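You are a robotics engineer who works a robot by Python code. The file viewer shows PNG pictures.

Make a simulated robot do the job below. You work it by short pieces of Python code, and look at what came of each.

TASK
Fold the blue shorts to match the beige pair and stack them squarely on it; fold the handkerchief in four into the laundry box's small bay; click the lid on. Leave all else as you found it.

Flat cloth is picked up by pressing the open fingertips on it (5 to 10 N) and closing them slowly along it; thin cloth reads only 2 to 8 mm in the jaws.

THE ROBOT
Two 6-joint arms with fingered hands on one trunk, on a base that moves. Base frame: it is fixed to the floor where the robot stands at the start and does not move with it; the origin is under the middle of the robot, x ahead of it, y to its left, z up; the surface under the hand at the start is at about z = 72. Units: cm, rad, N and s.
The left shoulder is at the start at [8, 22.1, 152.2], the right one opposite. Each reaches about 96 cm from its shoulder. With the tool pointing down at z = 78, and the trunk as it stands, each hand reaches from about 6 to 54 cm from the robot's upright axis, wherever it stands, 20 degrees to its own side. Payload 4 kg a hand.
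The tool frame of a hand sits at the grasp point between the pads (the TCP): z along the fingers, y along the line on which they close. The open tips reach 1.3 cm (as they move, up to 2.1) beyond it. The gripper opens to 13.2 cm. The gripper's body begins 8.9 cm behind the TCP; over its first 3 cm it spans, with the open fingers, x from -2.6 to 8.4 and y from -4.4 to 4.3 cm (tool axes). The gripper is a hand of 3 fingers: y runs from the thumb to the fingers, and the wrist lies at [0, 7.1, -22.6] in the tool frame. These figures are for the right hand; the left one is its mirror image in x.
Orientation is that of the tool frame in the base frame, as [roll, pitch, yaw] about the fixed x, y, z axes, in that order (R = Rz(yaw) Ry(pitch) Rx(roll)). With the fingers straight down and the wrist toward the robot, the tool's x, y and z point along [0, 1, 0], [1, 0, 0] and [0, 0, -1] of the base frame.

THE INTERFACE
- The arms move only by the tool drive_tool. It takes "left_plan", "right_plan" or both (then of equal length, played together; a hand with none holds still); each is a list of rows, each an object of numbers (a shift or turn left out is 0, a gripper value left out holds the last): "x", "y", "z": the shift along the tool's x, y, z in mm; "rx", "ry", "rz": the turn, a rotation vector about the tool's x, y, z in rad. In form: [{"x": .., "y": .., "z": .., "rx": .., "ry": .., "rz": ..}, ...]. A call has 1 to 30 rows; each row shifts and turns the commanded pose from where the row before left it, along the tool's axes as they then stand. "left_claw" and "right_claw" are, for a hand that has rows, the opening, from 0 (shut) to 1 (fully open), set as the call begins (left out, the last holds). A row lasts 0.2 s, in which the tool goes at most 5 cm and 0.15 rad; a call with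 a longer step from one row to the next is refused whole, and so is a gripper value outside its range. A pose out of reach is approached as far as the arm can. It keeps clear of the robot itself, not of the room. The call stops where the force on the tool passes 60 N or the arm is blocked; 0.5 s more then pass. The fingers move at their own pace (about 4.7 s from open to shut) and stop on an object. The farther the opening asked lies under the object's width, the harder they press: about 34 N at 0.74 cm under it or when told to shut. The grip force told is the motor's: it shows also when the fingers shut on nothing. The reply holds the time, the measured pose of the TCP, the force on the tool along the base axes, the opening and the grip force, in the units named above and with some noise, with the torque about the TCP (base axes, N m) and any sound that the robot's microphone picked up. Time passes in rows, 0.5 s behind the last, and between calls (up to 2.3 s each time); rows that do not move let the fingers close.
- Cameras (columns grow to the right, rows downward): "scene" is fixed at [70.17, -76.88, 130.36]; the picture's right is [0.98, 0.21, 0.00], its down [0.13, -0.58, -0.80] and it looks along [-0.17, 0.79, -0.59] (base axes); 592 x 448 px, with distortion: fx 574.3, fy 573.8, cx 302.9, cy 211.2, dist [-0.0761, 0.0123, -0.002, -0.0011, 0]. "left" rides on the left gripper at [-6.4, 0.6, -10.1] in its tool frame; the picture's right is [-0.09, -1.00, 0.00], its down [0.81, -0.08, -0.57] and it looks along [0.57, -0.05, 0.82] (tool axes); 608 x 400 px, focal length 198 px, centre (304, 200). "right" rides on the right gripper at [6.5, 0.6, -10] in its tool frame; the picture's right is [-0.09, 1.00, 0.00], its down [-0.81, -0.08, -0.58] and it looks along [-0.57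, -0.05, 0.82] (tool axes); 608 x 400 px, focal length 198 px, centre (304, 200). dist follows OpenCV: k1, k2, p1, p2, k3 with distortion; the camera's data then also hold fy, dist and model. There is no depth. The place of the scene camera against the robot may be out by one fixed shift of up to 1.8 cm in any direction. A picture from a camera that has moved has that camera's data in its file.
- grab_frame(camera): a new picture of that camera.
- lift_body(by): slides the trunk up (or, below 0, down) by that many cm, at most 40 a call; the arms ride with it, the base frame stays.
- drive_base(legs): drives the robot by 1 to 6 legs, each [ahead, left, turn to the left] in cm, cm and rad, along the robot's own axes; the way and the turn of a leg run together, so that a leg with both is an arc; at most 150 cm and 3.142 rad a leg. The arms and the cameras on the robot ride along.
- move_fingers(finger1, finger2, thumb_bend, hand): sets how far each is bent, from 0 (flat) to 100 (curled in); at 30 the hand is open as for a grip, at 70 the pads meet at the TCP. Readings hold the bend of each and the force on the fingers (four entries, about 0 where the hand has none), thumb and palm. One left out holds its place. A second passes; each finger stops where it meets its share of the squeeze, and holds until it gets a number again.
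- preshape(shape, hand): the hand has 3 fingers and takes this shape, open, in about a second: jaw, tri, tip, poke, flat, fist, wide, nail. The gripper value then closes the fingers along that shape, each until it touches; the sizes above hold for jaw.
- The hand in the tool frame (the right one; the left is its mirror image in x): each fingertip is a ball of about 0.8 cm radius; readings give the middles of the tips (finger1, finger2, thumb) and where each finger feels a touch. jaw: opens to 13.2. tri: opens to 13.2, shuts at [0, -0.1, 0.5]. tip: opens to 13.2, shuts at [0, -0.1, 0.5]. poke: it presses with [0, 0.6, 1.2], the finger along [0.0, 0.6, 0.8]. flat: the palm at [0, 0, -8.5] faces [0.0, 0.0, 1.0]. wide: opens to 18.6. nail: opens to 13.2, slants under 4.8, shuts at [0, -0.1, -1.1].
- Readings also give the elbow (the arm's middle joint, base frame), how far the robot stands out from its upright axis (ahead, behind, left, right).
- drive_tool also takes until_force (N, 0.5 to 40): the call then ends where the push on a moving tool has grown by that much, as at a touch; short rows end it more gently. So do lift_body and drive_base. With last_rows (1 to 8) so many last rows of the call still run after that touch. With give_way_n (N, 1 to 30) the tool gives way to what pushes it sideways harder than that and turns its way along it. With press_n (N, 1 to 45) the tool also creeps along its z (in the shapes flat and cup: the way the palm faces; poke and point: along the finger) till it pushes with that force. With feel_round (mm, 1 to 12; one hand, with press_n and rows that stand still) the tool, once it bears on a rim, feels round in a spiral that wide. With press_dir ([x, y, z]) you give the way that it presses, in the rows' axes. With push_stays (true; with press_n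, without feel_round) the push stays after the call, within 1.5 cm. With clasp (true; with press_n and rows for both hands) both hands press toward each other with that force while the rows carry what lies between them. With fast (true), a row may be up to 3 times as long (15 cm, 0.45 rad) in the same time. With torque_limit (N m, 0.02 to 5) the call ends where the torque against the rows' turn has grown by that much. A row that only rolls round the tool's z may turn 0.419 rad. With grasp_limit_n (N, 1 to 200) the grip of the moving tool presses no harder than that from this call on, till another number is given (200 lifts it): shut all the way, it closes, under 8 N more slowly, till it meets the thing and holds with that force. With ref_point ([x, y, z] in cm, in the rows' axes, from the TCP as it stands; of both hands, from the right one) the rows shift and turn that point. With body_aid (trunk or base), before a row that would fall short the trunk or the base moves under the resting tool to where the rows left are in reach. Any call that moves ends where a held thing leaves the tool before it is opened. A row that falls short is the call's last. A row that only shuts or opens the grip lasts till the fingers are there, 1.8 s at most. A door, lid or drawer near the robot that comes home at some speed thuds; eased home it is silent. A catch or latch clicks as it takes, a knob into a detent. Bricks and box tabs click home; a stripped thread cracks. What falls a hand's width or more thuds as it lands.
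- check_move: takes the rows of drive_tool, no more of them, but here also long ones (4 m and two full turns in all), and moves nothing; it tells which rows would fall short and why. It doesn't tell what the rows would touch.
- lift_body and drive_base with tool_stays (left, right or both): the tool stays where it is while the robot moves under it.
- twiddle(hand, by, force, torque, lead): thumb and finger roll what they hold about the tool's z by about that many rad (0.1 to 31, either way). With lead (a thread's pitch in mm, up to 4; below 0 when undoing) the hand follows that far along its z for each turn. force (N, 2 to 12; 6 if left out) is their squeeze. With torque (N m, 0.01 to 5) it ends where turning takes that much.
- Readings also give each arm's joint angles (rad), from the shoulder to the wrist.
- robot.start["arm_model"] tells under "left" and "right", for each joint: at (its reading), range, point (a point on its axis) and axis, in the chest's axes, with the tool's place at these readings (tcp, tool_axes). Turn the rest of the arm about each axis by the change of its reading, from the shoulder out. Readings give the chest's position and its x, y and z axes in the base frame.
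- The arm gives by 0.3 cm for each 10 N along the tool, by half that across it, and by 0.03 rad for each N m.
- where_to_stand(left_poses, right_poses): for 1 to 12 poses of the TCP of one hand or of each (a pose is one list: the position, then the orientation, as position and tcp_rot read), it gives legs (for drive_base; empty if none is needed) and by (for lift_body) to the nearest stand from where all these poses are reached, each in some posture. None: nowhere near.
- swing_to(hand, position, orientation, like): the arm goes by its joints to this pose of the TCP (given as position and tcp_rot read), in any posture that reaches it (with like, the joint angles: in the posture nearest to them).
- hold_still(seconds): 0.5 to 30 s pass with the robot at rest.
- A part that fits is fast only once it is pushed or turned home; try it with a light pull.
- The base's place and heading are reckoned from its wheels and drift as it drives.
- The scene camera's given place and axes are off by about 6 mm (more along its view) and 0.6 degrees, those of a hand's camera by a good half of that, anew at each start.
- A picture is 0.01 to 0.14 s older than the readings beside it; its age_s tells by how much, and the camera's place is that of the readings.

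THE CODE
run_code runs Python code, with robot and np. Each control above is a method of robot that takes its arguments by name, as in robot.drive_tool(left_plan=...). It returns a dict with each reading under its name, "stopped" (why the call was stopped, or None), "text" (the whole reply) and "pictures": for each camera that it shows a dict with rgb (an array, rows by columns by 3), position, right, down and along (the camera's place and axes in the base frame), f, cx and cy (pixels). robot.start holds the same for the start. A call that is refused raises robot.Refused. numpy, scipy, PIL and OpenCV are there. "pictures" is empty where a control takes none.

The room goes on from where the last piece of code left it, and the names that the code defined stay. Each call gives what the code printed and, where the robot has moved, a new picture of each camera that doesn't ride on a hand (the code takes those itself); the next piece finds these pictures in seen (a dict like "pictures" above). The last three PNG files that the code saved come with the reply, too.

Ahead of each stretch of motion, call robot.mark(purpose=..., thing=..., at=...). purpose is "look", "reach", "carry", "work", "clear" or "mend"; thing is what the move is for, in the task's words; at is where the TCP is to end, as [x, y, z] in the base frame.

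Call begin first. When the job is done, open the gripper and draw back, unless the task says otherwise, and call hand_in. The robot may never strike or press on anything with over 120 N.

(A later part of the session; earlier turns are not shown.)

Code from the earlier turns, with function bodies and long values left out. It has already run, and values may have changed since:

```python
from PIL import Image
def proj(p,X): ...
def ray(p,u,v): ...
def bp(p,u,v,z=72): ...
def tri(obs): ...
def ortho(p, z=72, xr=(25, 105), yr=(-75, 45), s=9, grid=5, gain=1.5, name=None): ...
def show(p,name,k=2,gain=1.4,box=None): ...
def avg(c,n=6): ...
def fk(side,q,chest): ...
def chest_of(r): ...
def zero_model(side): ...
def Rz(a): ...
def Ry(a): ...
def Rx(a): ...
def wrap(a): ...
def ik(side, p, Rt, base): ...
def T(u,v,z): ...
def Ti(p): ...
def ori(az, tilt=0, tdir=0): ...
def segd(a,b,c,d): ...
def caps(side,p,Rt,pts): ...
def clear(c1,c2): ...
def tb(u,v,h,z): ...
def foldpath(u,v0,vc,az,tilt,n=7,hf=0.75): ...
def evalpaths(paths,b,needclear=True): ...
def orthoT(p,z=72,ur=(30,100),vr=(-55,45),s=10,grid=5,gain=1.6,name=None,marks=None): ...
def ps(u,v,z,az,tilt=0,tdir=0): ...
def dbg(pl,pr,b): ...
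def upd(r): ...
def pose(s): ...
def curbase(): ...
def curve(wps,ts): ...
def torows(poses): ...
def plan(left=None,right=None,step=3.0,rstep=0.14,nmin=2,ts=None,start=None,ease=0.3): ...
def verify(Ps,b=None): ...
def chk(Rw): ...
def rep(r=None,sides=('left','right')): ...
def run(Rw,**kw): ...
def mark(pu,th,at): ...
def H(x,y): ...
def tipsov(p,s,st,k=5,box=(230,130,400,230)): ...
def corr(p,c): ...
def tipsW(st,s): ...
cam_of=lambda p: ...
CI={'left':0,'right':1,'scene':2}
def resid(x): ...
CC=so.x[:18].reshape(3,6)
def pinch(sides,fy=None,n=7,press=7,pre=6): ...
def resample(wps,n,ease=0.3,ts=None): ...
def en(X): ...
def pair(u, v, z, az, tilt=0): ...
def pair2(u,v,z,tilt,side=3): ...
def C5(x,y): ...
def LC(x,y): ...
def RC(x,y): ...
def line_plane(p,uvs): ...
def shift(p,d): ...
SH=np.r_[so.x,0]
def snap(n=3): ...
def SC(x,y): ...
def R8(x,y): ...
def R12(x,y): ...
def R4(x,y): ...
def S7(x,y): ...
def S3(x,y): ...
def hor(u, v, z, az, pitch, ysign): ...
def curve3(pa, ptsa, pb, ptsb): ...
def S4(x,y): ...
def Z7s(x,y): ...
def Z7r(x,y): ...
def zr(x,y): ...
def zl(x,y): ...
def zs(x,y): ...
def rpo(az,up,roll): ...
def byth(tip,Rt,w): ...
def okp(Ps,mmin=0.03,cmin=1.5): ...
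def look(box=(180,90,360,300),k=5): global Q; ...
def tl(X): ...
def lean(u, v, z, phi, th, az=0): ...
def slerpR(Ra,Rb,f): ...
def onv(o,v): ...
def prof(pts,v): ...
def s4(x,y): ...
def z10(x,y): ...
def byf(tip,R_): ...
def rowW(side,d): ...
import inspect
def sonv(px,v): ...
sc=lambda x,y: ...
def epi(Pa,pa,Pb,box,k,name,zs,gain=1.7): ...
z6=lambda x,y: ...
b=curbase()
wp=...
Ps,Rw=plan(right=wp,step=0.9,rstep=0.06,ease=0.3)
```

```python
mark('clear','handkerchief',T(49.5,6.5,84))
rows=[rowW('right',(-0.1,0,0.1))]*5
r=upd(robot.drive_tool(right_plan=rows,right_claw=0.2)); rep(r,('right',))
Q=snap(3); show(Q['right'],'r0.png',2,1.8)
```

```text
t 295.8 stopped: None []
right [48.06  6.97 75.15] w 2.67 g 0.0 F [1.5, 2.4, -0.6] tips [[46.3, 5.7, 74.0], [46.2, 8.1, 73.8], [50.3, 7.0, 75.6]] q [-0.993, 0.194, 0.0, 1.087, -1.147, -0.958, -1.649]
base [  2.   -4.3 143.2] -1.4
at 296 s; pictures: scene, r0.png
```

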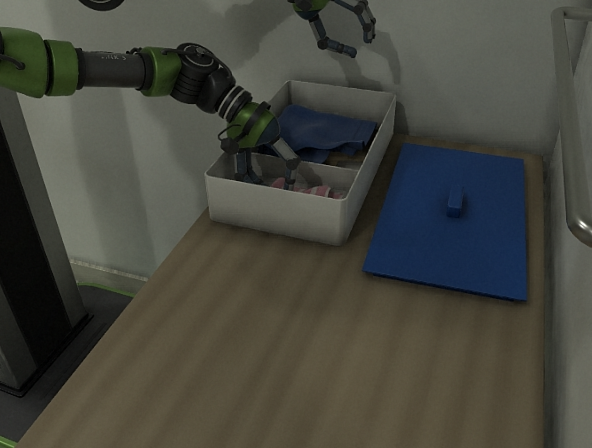

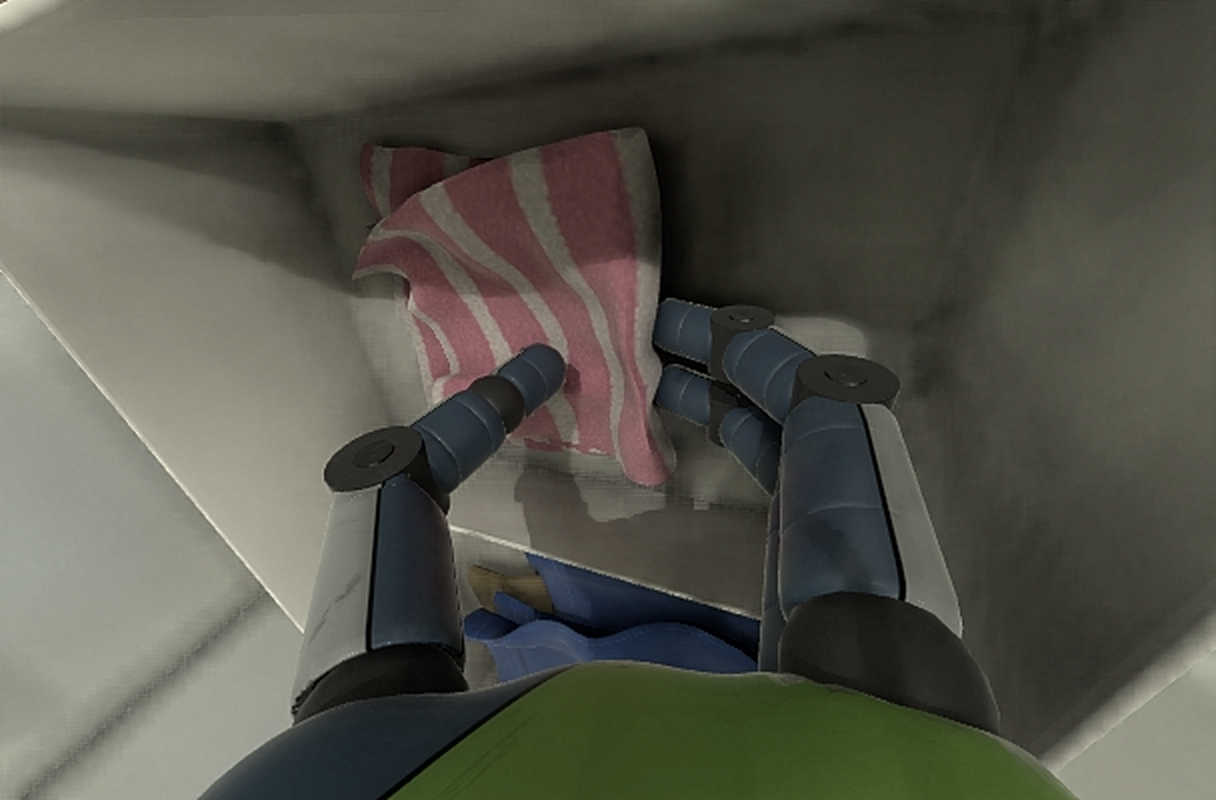

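```python
wp=[ps(47.75,7,76.6,180,15,170),ps(48,6.8,79.5,180,12,175),ps(49.5,6.2,84.5,180,12,180)]
Ps,Rw=plan(right=wp,step=1.3,rstep=0.06,ease=0.4); verify(Ps)
if okp(Ps):
    mark('clear','handkerchief',wp[-1][0])
    r=run(Rw); rep(r,('right',))
    Q=snap(6)
    show(Q['scene'],'s.png',6,1.6,(200,70,390,240)); show(Q['right'],'r.png',2,1.8); 
    orthoT(Q['right'],73.2,(40,66),(-5,20),30,2,1.8,'o.png')
```

```text
rows 11 margin {'right': (0.72, 0, [-0.99, 0.2, 0.0, 1.08, -1.15, -0.95, -1.65])} clear 9.4
t 298.4 stopped: None []
right [49.47  6.19 84.47] w 2.65 g 0.1 F [1.3, 1.0, -0.3] tips [[47.5, 5.0, 83.5], [47.6, 7.4, 83.5], [51.7, 6.2, 84.5]] q [-0.881, 0.145, 0.0, 1.494, -0.749, -1.08, -2.11]
base [  2.   -4.3 143.2] -1.4
at 298 s; pictures: scene, s.png, r.png, o.png
```

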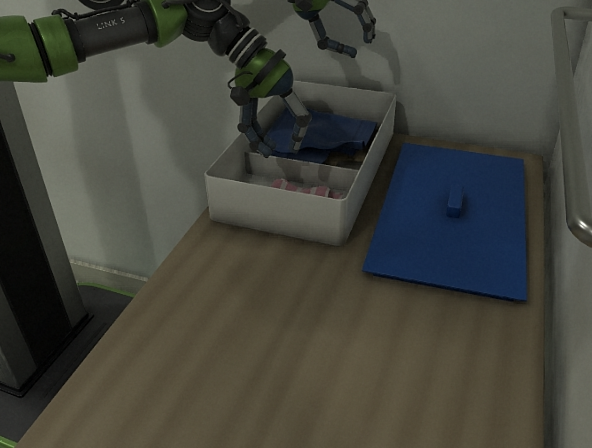

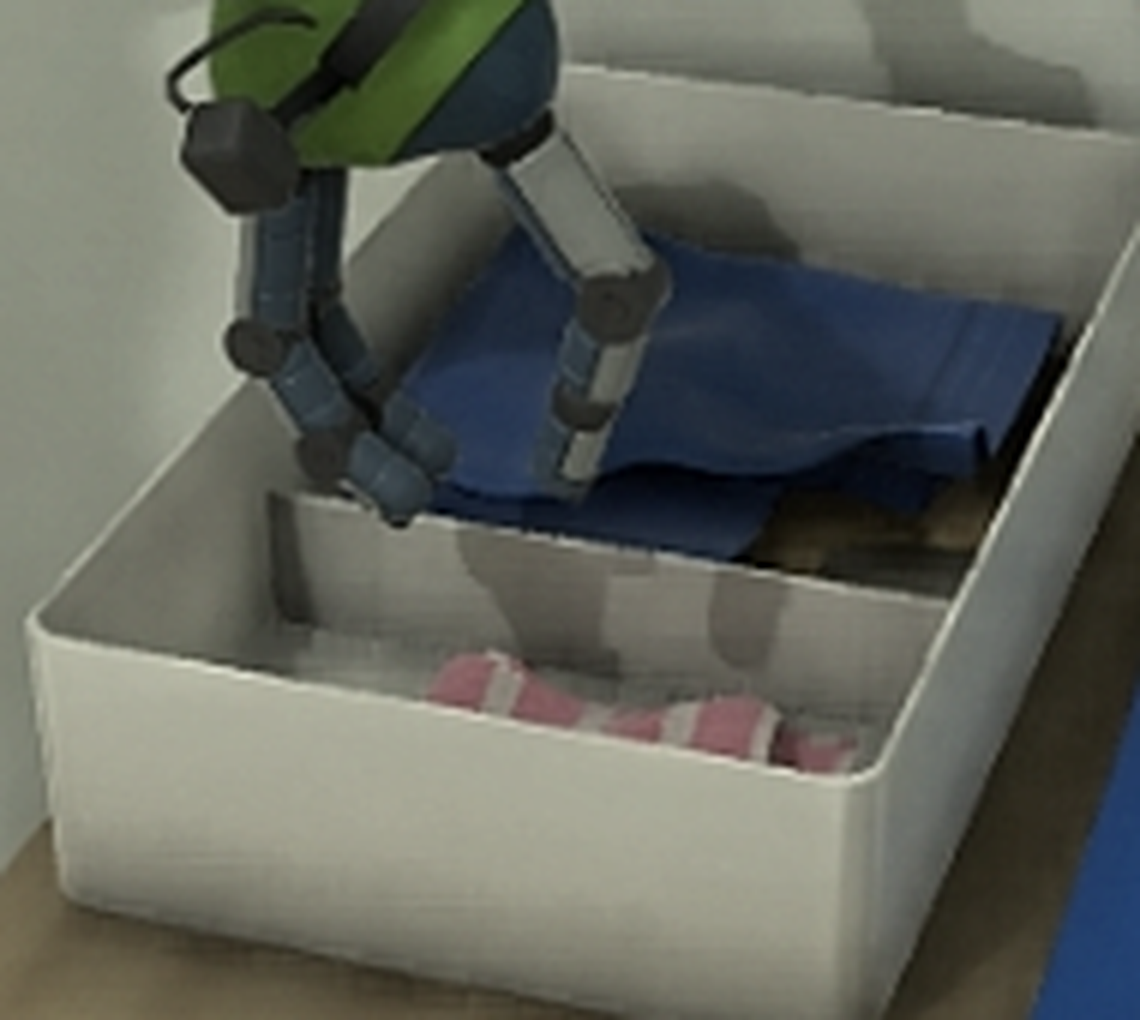

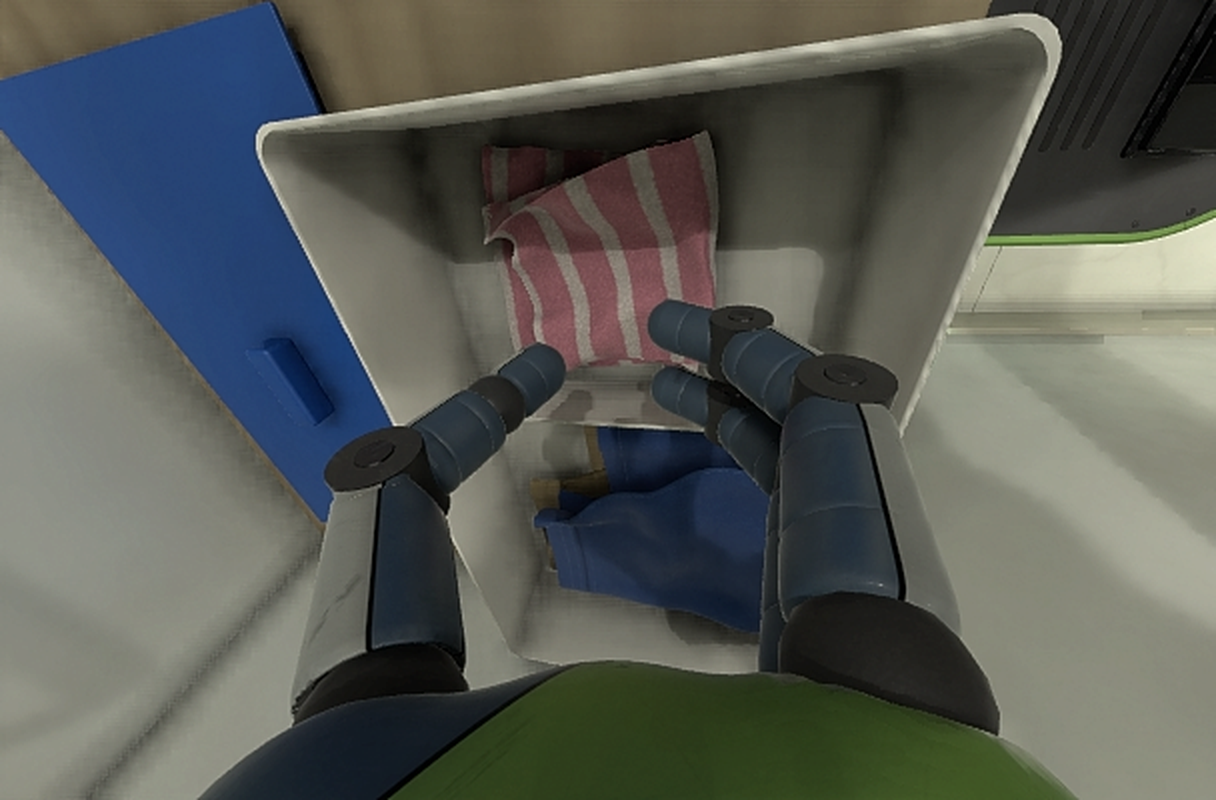

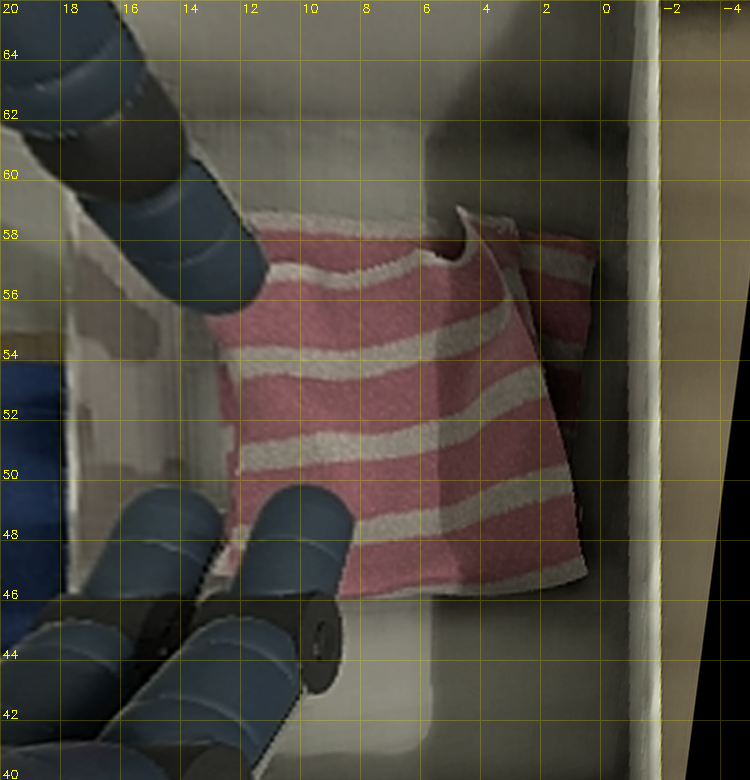

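```python
Q=snap(10); Qh=Q
show(Q['right'],'r.png',8,2.2,(225,50,375,200))
show(Q['scene'],'s.png',12,1.7,(260,165,355,210))
```

```text
at 298 s; pictures: r.png, s.png
```

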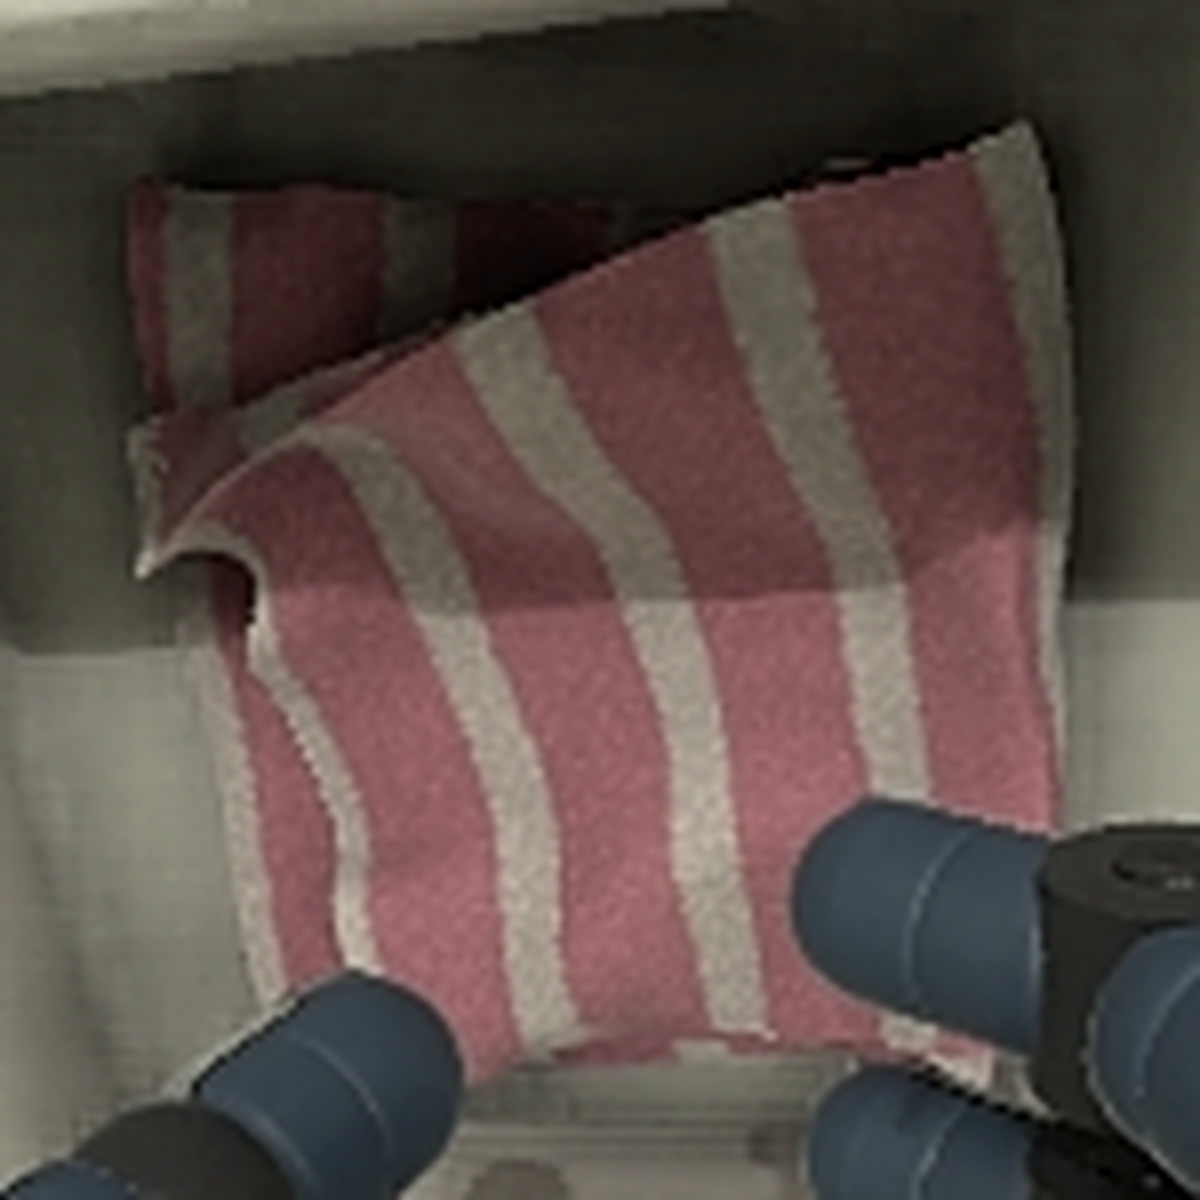

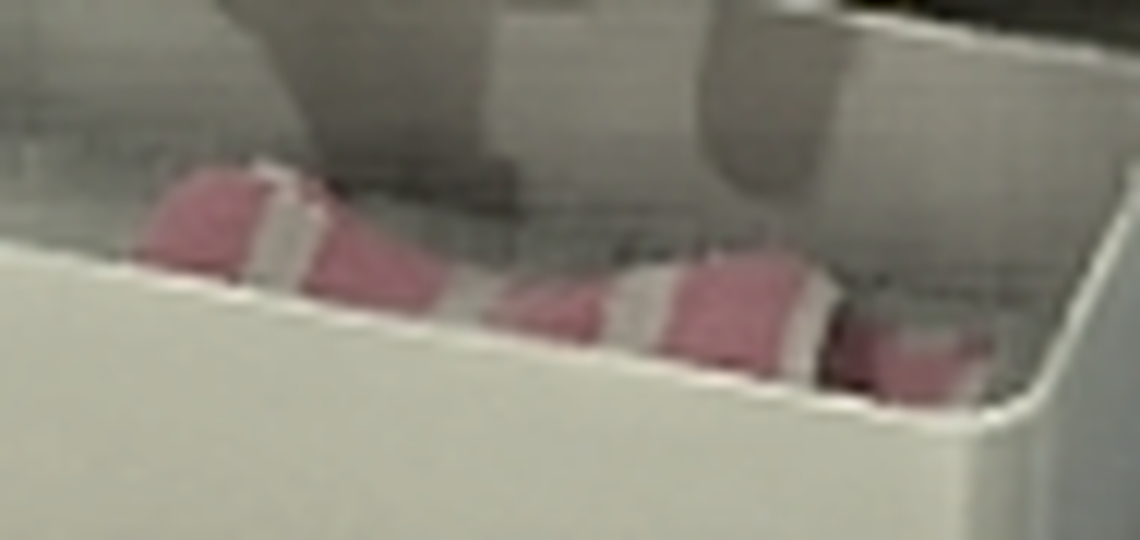

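```python
wp=[ps(53.5,7.4,80.5,180,17,180),ps(56.3,7.9,76.4,180,21,180),ps(56.6,6.6,75.55,180,22,180),ps(56.7,4.8,75.3,180,22,180),ps(56.8,3.2,74.95,180,22,180)]
Ps,Rw=plan(right=wp,step=1.1,rstep=0.06,ease=0.4); verify(Ps)
for p in Ps['right']: print(np.round(Ti(p[0]),1),end=' ')
if okp(Ps):
    mark('work','handkerchief',wp[-1][0])
    r=run(Rw,right_claw=0.0); rep(r,('right',))
    Q=snap(4); show(Q['right'],'r0.png',2,2.0)
    r=upd(robot.drive_tool(right_plan=[{}]*4,press_n=4)); rep(r,('right',))
    Q=snap(4); show(Q['right'],'r.png',2,2.0); show(Q['scene'],'s.png',6,1.6,(200,70,390,240))
```

```text
rows 20 margin {'right': (0.54, 14, [-0.83, 0.33, 0.0, 0.9, -1.2, -0.75, -1.6])} clear 9.1
[49.5  6.2 84.5] [49.9  6.3 84.2] [50.3  6.5 83.8] [50.8  6.6 83.3] [51.3  6.8 82.8] [51.9  7.  82.3] [52.5  7.1 81.7] [53.   7.3 81. ] [53.6  7.4 80.3] [54.3  7.6 79.6] [54.9  7.7 78.7] [55.6  7.8 77.8] [56.   7.9 77.1] [56.3  7.9 76.4] [56.5  7.3 75.8] [56.6  6.5 75.5] [56.7  5.7 75.4] [56.7  4.9 75.3] [56.7  4.3 75.2] [56.8  3.7 75.1] [56.8  3.2 75. ] t 303.0 stopped: None []
right [56.77  3.21 74.94] w 0.0 g 34.1 F [1.9, 1.6, 0.5] tips [[57.0, 2.0, 74.8], [56.8, 4.4, 74.8], [56.4, 3.2, 75.1]] q [-0.768, 0.248, 0.0, 1.0, -1.185, -0.698, -1.651]
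base [  2.   -4.3 143.2] -1.4
t 304.2 stopped: None []
right [57.02  3.23 74.44] w 0.0 g 34.0 F [2.1, 1.3, -0.2] tips [[57.2, 2.0, 74.3], [57.0, 4.4, 74.3], [56.7, 3.2, 74.6]] q [-0.764, 0.262, 0.0, 0.963, -1.21, -0.688, -1.62]
base [  2.   -4.3 143.2] -1.4
at 304 s; pictures: scene, r0.png, r.png, s.png
```

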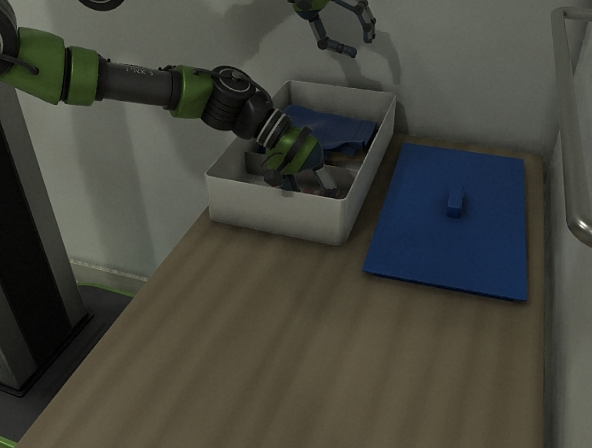

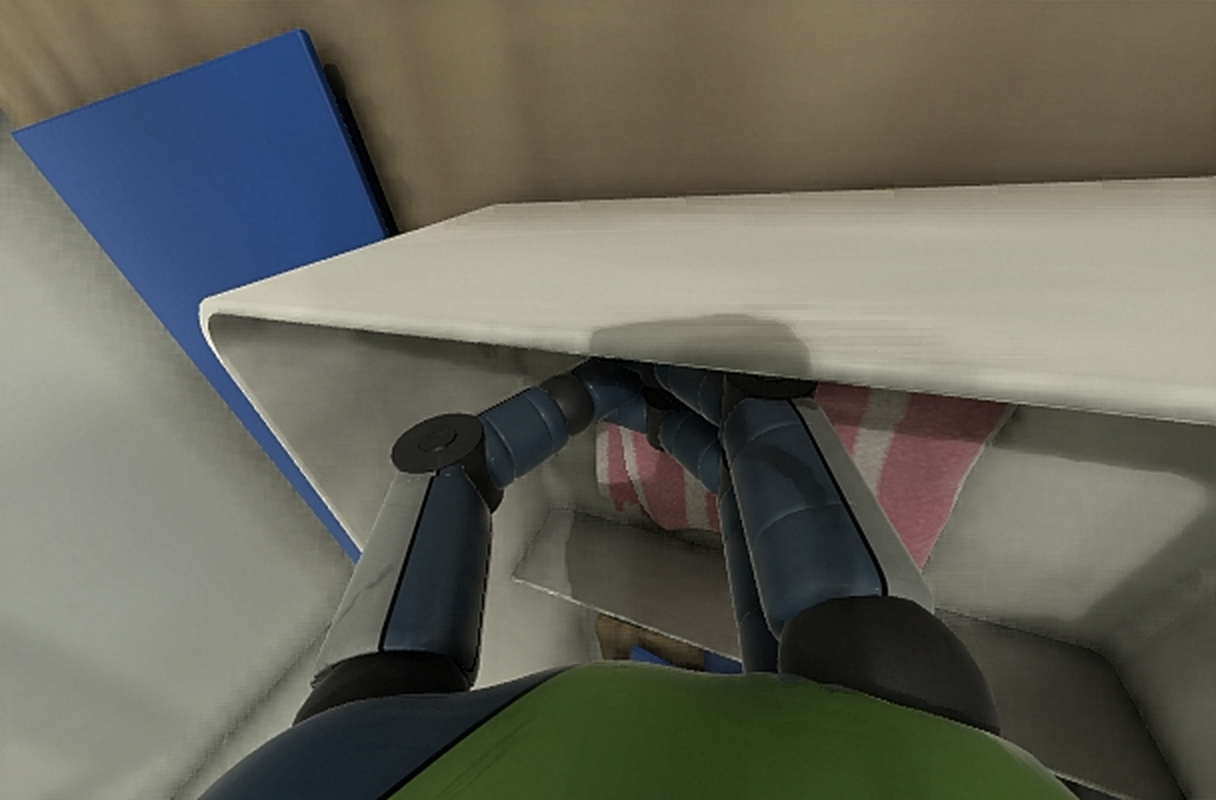

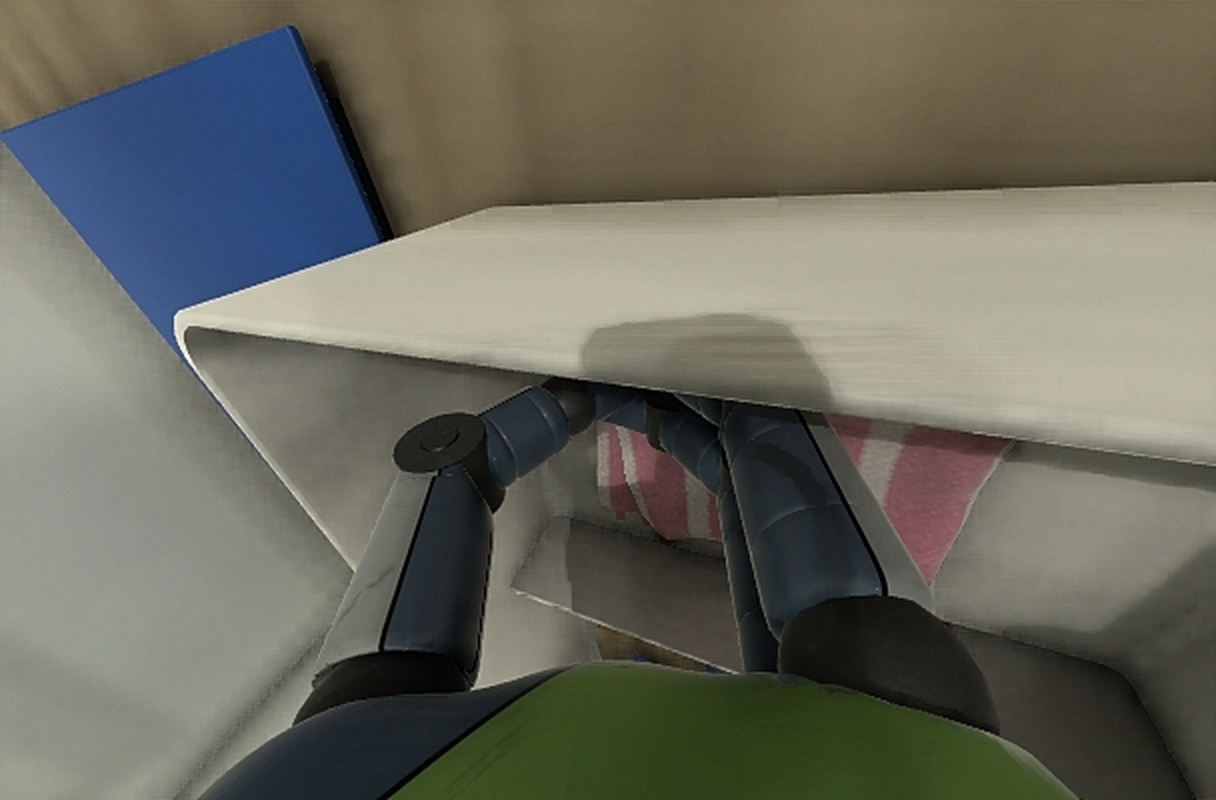

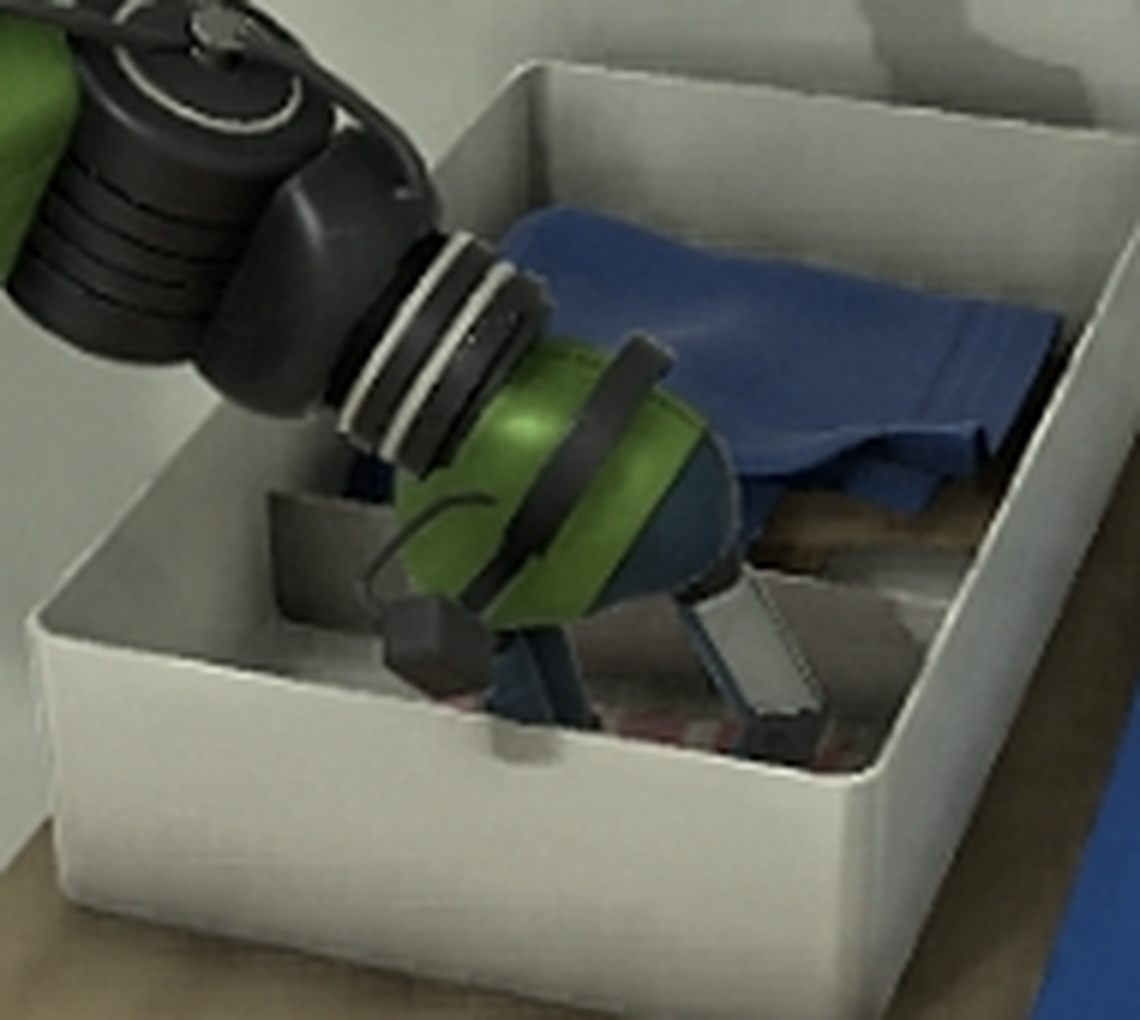

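```python
wp=[ps(56.6,3.4,78,180,20,180),ps(54.5,4.5,83.5,180,15,180),ps(52,4.5,89,180,10,180)]
Ps,Rw=plan(right=wp,step=1.8,rstep=0.06,ease=0.4); verify(Ps)
if okp(Ps):
    mark('clear','handkerchief',wp[-1][0])
    r=run(Rw,right_claw=0.35); rep(r,('right',))
    Q=snap(8); Qh2=Q
    show(Q['scene'],'s.png',6,1.6,(200,70,390,240)); show(Q['right'],'r.png',2,1.8); 
    orthoT(Q['right'],73.2,(40,66),(-5,20),30,2,2.0,'o.png')
```

```text
rows 11 margin {'right': (0.59, 0, [-0.76, 0.27, 0.0, 0.95, -1.22, -0.68, -1.61])} clear 11.3
t 306.8 stopped: None []
right [51.9   4.45 88.98] w 4.7 g 0.1 F [1.0, 0.8, -0.9] tips [[48.9, 3.3, 87.9], [48.9, 5.7, 87.9], [55.2, 4.4, 89.2]] q [-0.803, 0.168, 0.0, 1.606, -0.635, -1.147, -2.281]
base [  2.   -4.3 143.2] -1.4
at 307 s; pictures: scene, s.png, r.png, o.png
```

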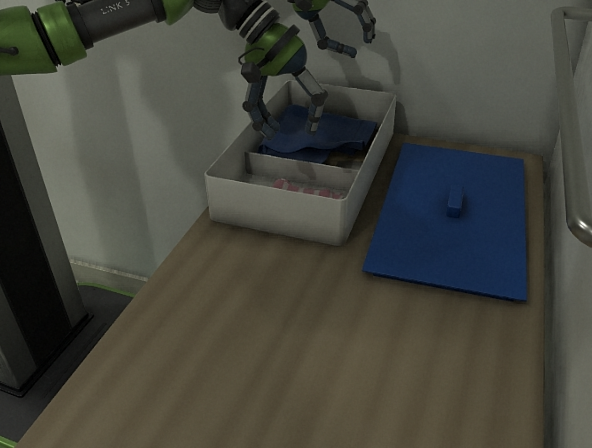

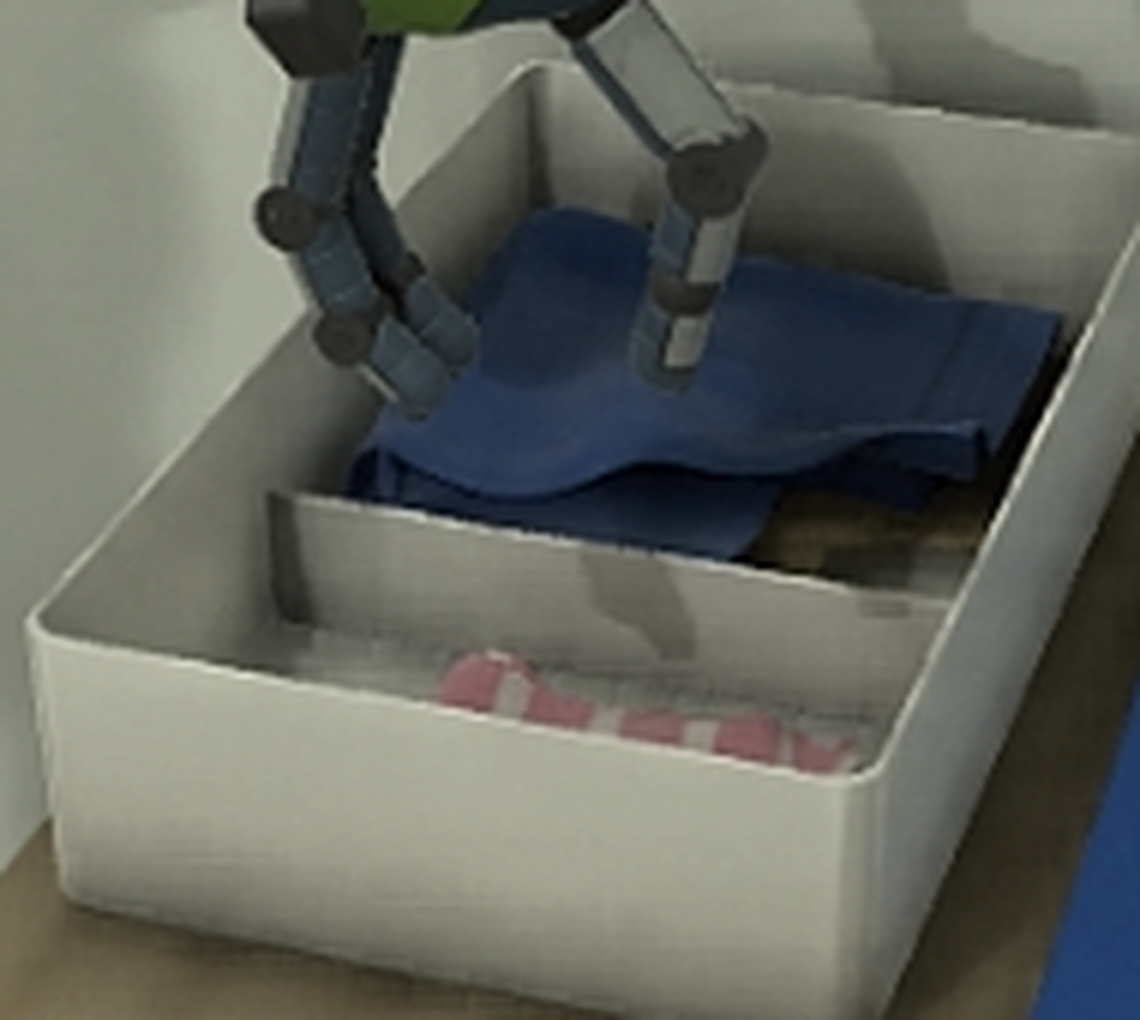

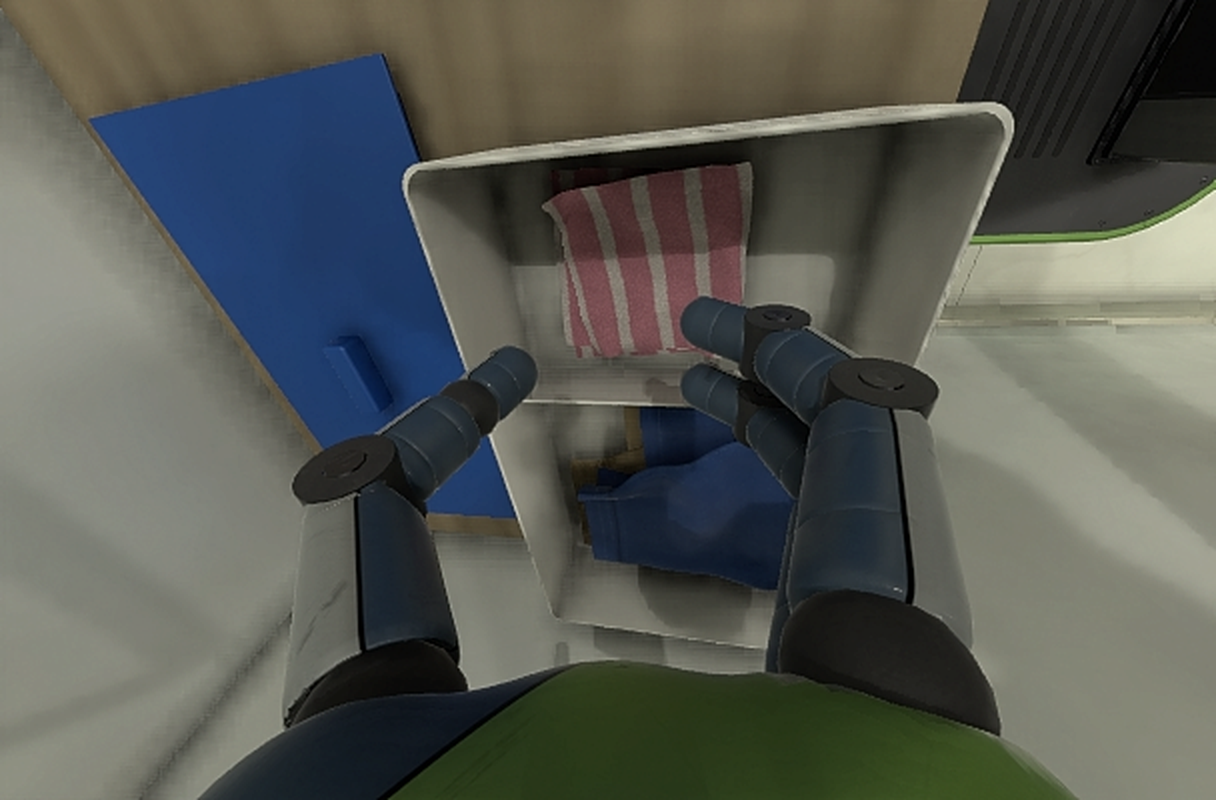

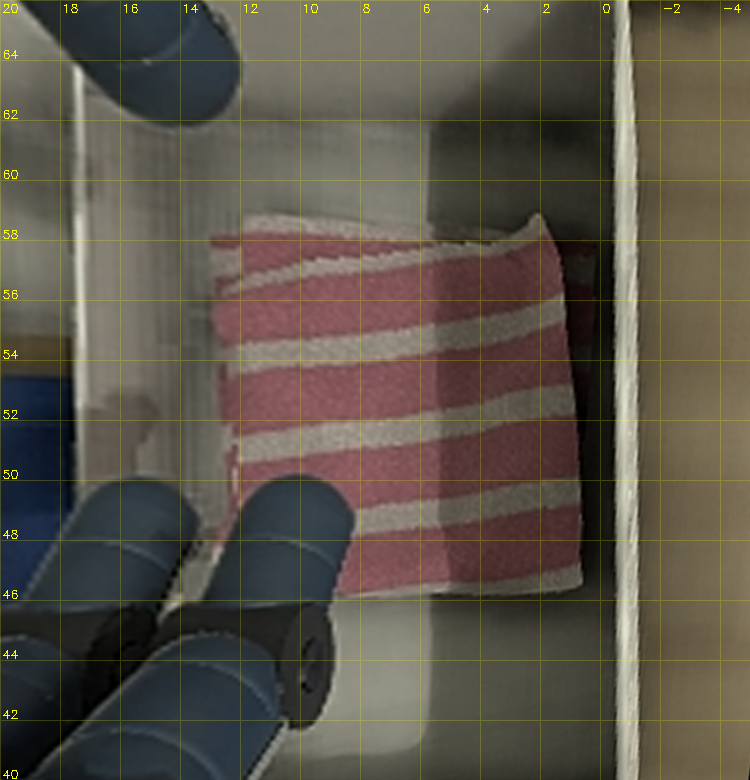

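```python
a=orthoT(Q['scene'],75.5,(36,66),(10,42),22,2,2.0)
b_=orthoT(Q['right'],75.5,(36,66),(10,42),22,2,2.2)
Image.fromarray(np.hstack([a,b_])).save('o.png')
a=orthoT(Q['scene'],81.3,(35,67),(-5,43),14,2,1.6)
b_=orthoT(Q['right'],81.3,(35,67),(-5,43),14,2,1.8)
Image.fromarray(np.hstack([a,b_])).save('o2.png')
a=orthoT(Q['scene'],73.3,(63,95),(-10,38),14,2,1.8)
b_=orthoT(Q['right'],73.3,(63,95),(-10,38),14,2,2.0)
Image.fromarray(np.hstack([a,b_])).save('o3.png')
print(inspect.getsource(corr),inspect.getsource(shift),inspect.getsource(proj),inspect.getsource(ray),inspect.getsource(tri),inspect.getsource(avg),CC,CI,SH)
```

```text
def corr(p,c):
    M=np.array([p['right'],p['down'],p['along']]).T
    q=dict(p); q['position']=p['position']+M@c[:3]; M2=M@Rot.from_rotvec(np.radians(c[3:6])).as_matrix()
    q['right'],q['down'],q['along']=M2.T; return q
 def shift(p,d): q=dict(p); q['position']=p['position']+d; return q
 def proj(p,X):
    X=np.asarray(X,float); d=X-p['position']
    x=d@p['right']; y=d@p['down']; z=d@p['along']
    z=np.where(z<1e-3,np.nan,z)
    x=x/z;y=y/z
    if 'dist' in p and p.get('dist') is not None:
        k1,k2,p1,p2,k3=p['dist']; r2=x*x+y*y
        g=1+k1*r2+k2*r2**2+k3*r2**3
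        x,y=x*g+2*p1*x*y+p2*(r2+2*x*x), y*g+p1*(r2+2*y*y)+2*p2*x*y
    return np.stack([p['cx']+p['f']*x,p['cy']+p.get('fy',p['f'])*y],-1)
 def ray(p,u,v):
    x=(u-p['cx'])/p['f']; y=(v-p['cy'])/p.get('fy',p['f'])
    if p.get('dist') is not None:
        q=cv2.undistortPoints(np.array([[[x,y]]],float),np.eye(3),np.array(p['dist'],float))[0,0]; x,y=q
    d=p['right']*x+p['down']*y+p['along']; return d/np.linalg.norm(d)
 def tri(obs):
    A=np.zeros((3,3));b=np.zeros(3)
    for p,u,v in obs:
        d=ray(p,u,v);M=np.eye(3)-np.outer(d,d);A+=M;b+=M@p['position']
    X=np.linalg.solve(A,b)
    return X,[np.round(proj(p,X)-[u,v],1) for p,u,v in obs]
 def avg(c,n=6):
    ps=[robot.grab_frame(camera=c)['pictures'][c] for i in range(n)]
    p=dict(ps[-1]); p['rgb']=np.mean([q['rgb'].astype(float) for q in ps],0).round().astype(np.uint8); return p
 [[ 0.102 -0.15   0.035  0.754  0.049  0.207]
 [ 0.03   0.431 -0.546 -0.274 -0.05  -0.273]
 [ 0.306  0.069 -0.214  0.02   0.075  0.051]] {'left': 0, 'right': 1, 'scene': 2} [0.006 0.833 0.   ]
at 307 s; pictures: o.png, o2.png, o3.png
```

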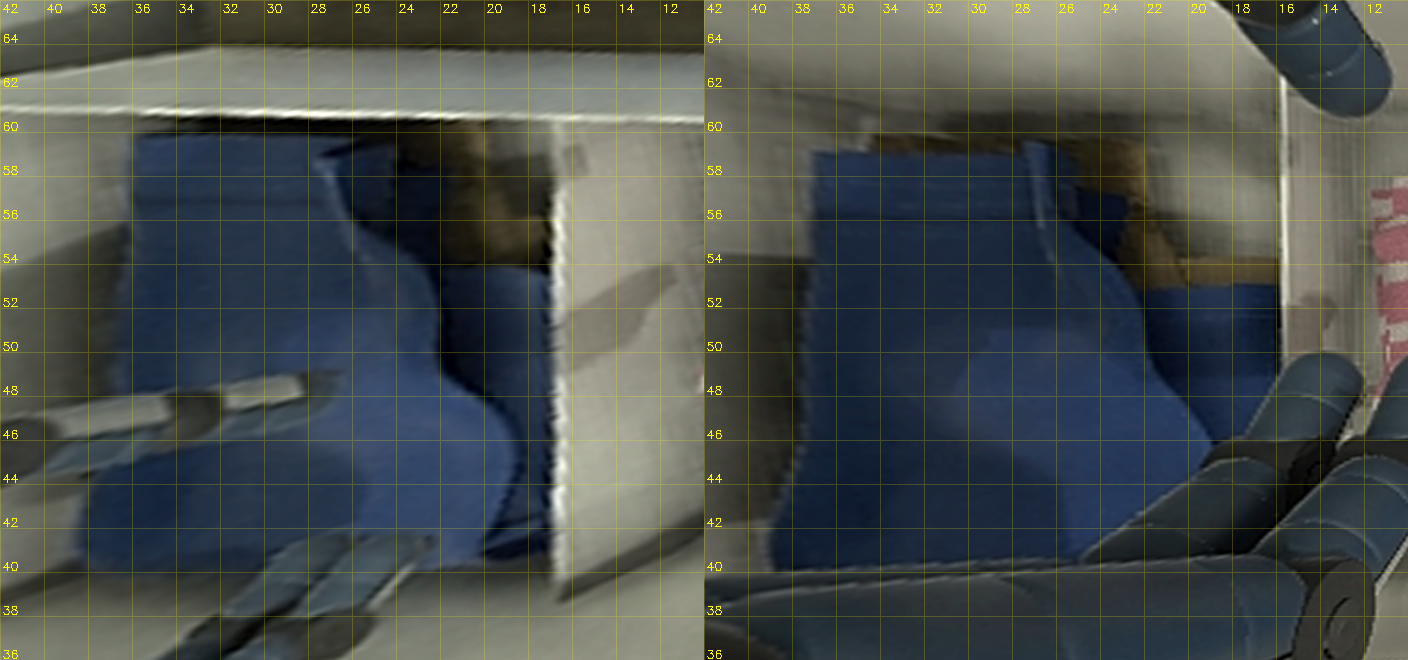

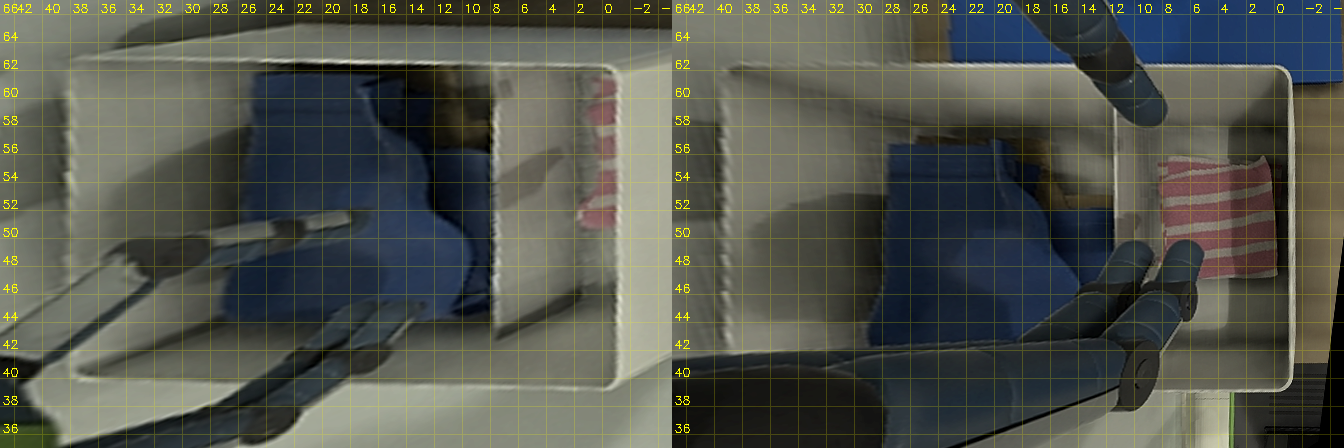

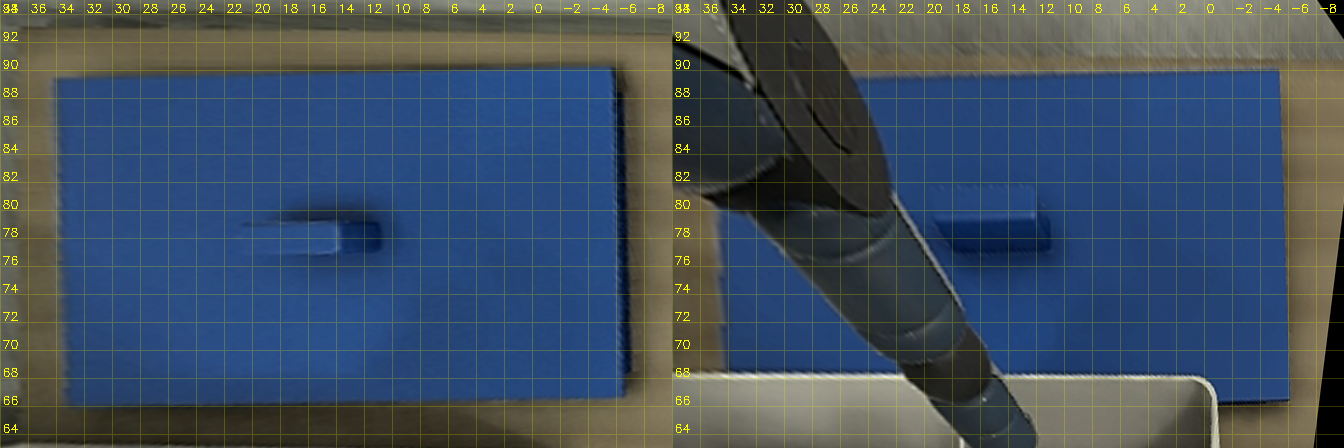

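```python
b=curbase(); print(b)
for ch in (133,131,129,127):
    bb=list(b); bb[3]=ch
    print('chest',ch)
    dbg([ps(78.1,13.9,75.2,-179,0,180),ps(78.1,13.9,87,-179,0,180),ps(64,17,87,-180,0,180),ps(50.7,19,86,-180,0,180),ps(50.7,19,83,-180,0,180)],[ps(47,-23,99-(143.2-ch),180,5,180)]*5,bb)
```

```text
(1.55, -4.51, np.float64(-0.12170063844776635), 143.22)
chest 133
0 l [-0.04  0.74  0.64 -0.08 -0.68 -3.02] m-0.02 E[ 38.  16. 108.] r [-0.15 -0.15  2.29 -0.09 -1.36 -3.03] m-0.03 E[  7. -27.  95.] cl 26.4
1 l [-0.04  0.69  1.09 -0.06 -1.07 -3.05] m-0.05 E[ 37.  16. 106.] r [-0.15 -0.15  2.29 -0.09 -1.36 -3.03] m-0.03 E[  7. -27.  95.] cl 26.7
2 l [ 0.01  0.29  1.73 -0.01 -1.32 -3.13] m-0.13 E[24. 17. 98.] r [-0.15 -0.15  2.29 -0.09 -1.36 -3.03] m-0.03 E[  7. -27.  95.] cl 29.4
3 l [ 0.07 -0.06  2.13  0.03 -1.38  3.1 ] m-0.10 E[12. 18. 95.] r [-0.15 -0.15  2.29 -0.09 -1.36 -3.03] m-0.03 E[  7. -27.  95.] cl 29.4
4 l [ 0.07 -0.09  2.07  0.03 -1.28  3.1 ] m-0.10 E[11. 18. 95.] r [-0.15 -0.15  2.29 -0.09 -1.36 -3.03] m-0.03 E[  7. -27.  95.] cl 29.7
chest 131
0 l [-0.04  0.71  0.75 -0.07 -0.77 -3.03] m-0.03 E[ 37.  16. 105.] r [-0.15 -0.15  2.29 -0.09 -1.36 -3.03] m-0.03 E[  7. -27.  93.] cl 26.5
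1 l [-0.04  0.69  1.13 -0.06 -1.13 -3.06] m-0.05 E[ 37.  16. 105.] r [-0.15 -0.15  2.29 -0.09 -1.36 -3.03] m-0.03 E[  7. -27.  93.] cl 26.6
2 l [ 0.01  0.31  1.77 -0.01 -1.37 -3.13] m-0.13 E[25. 17. 96.] r [-0.15 -0.15  2.29 -0.09 -1.36 -3.03] m-0.03 E[  7. -27.  93.] cl 29.2
3 l [ 0.07 -0.03  2.17  0.03 -1.44  3.11] m-0.10 E[13. 18. 93.] r [-0.15 -0.15  2.29 -0.09 -1.36 -3.03] m-0.03 E[  7. -27.  93.] cl 29.4
4 l [ 0.07 -0.07  2.11  0.03 -1.34  3.1 ] m-0.10 E[11. 18. 93.] r [-0.15 -0.15  2.29 -0.09 -1.36 -3.03] m-0.03 E[  7. -27.  93.] cl 29.5
chest 129
0 l [-0.04  0.69  0.84 -0.07 -0.84 -3.03] m-0.03 E[ 37.  16. 103.] r [-0.15 -0.15  2.29 -0.09 -1.36 -3.03] m-0.03 E[  7. -27.  91.] cl 26.6
1 l [-0.04  0.7   1.17 -0.06 -1.18 -3.06] m-0.06 E[ 37.  16. 103.] r [-0.15 -0.15  2.29 -0.09 -1.36 -3.03] m-0.03 E[  7. -27.  91.] cl 26.6
2 l [ 0.01  0.33  1.8  -0.01 -1.43 -3.13] m-0.13 E[26. 17. 95.] r [-0.15 -0.15  2.29 -0.09 -1.36 -3.03] m-0.03 E[  7. -27.  91.] cl 29.1
3 l [ 0.07 -0.01  2.21  0.03 -1.5   3.11] m-0.11 E[14. 18. 91.] r [-0.15 -0.15  2.29 -0.09 -1.36 -3.03] m-0.03 E[  7. -27.  91.] cl 29.4
4 l [ 0.07 -0.05  2.15  0.03 -1.41  3.1 ] m-0.10 E[12. 18. 91.] r [-0.15 -0.15  2.29 -0.09 -1.36 -3.03] m-0.03 E[  7. -27.  91.] cl 29.4
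chest 127
0 l [-0.04  0.68  0.92 -0.07 -0.91 -3.04] m-0.04 E[ 37.  16. 100.] r [-0.15 -0.15  2.29 -0.09 -1.36 -3.03] m-0.03 E[  7. -27.  89.] cl 26.7
1 l [-0.04  0.72  1.2  -0.05 -1.22 -3.06] m-0.06 E[ 38.  16. 101.] r [-0.15 -0.15  2.29 -0.09 -1.36 -3.03] m-0.03 E[  7. -27.  89.] cl 26.5
2 l [ 0.01  0.35  1.83 -0.01 -1.48 -3.13] m-0.13 E[27. 17. 93.] r [-0.15 -0.15  2.29 -0.09 -1.36 -3.03] m-0.03 E[  7. -27.  89.] cl 29.0
3 l [ 0.07  0.02  2.24  0.03 -1.56  3.11] m-0.11 E[15. 18. 90.] r [-0.15 -0.15  2.29 -0.09 -1.36 -3.03] m-0.03 E[  7. -27.  89.] cl 29.6
4 l [ 0.07 -0.02  2.19  0.03 -1.47  3.11] m-0.10 E[13. 18. 89.] r [-0.15 -0.15  2.29 -0.09 -1.36 -3.03] m-0.03 E[  7. -27.  89.] cl 29.4
at 307 s; pictures: none, as the robot has not moved
```

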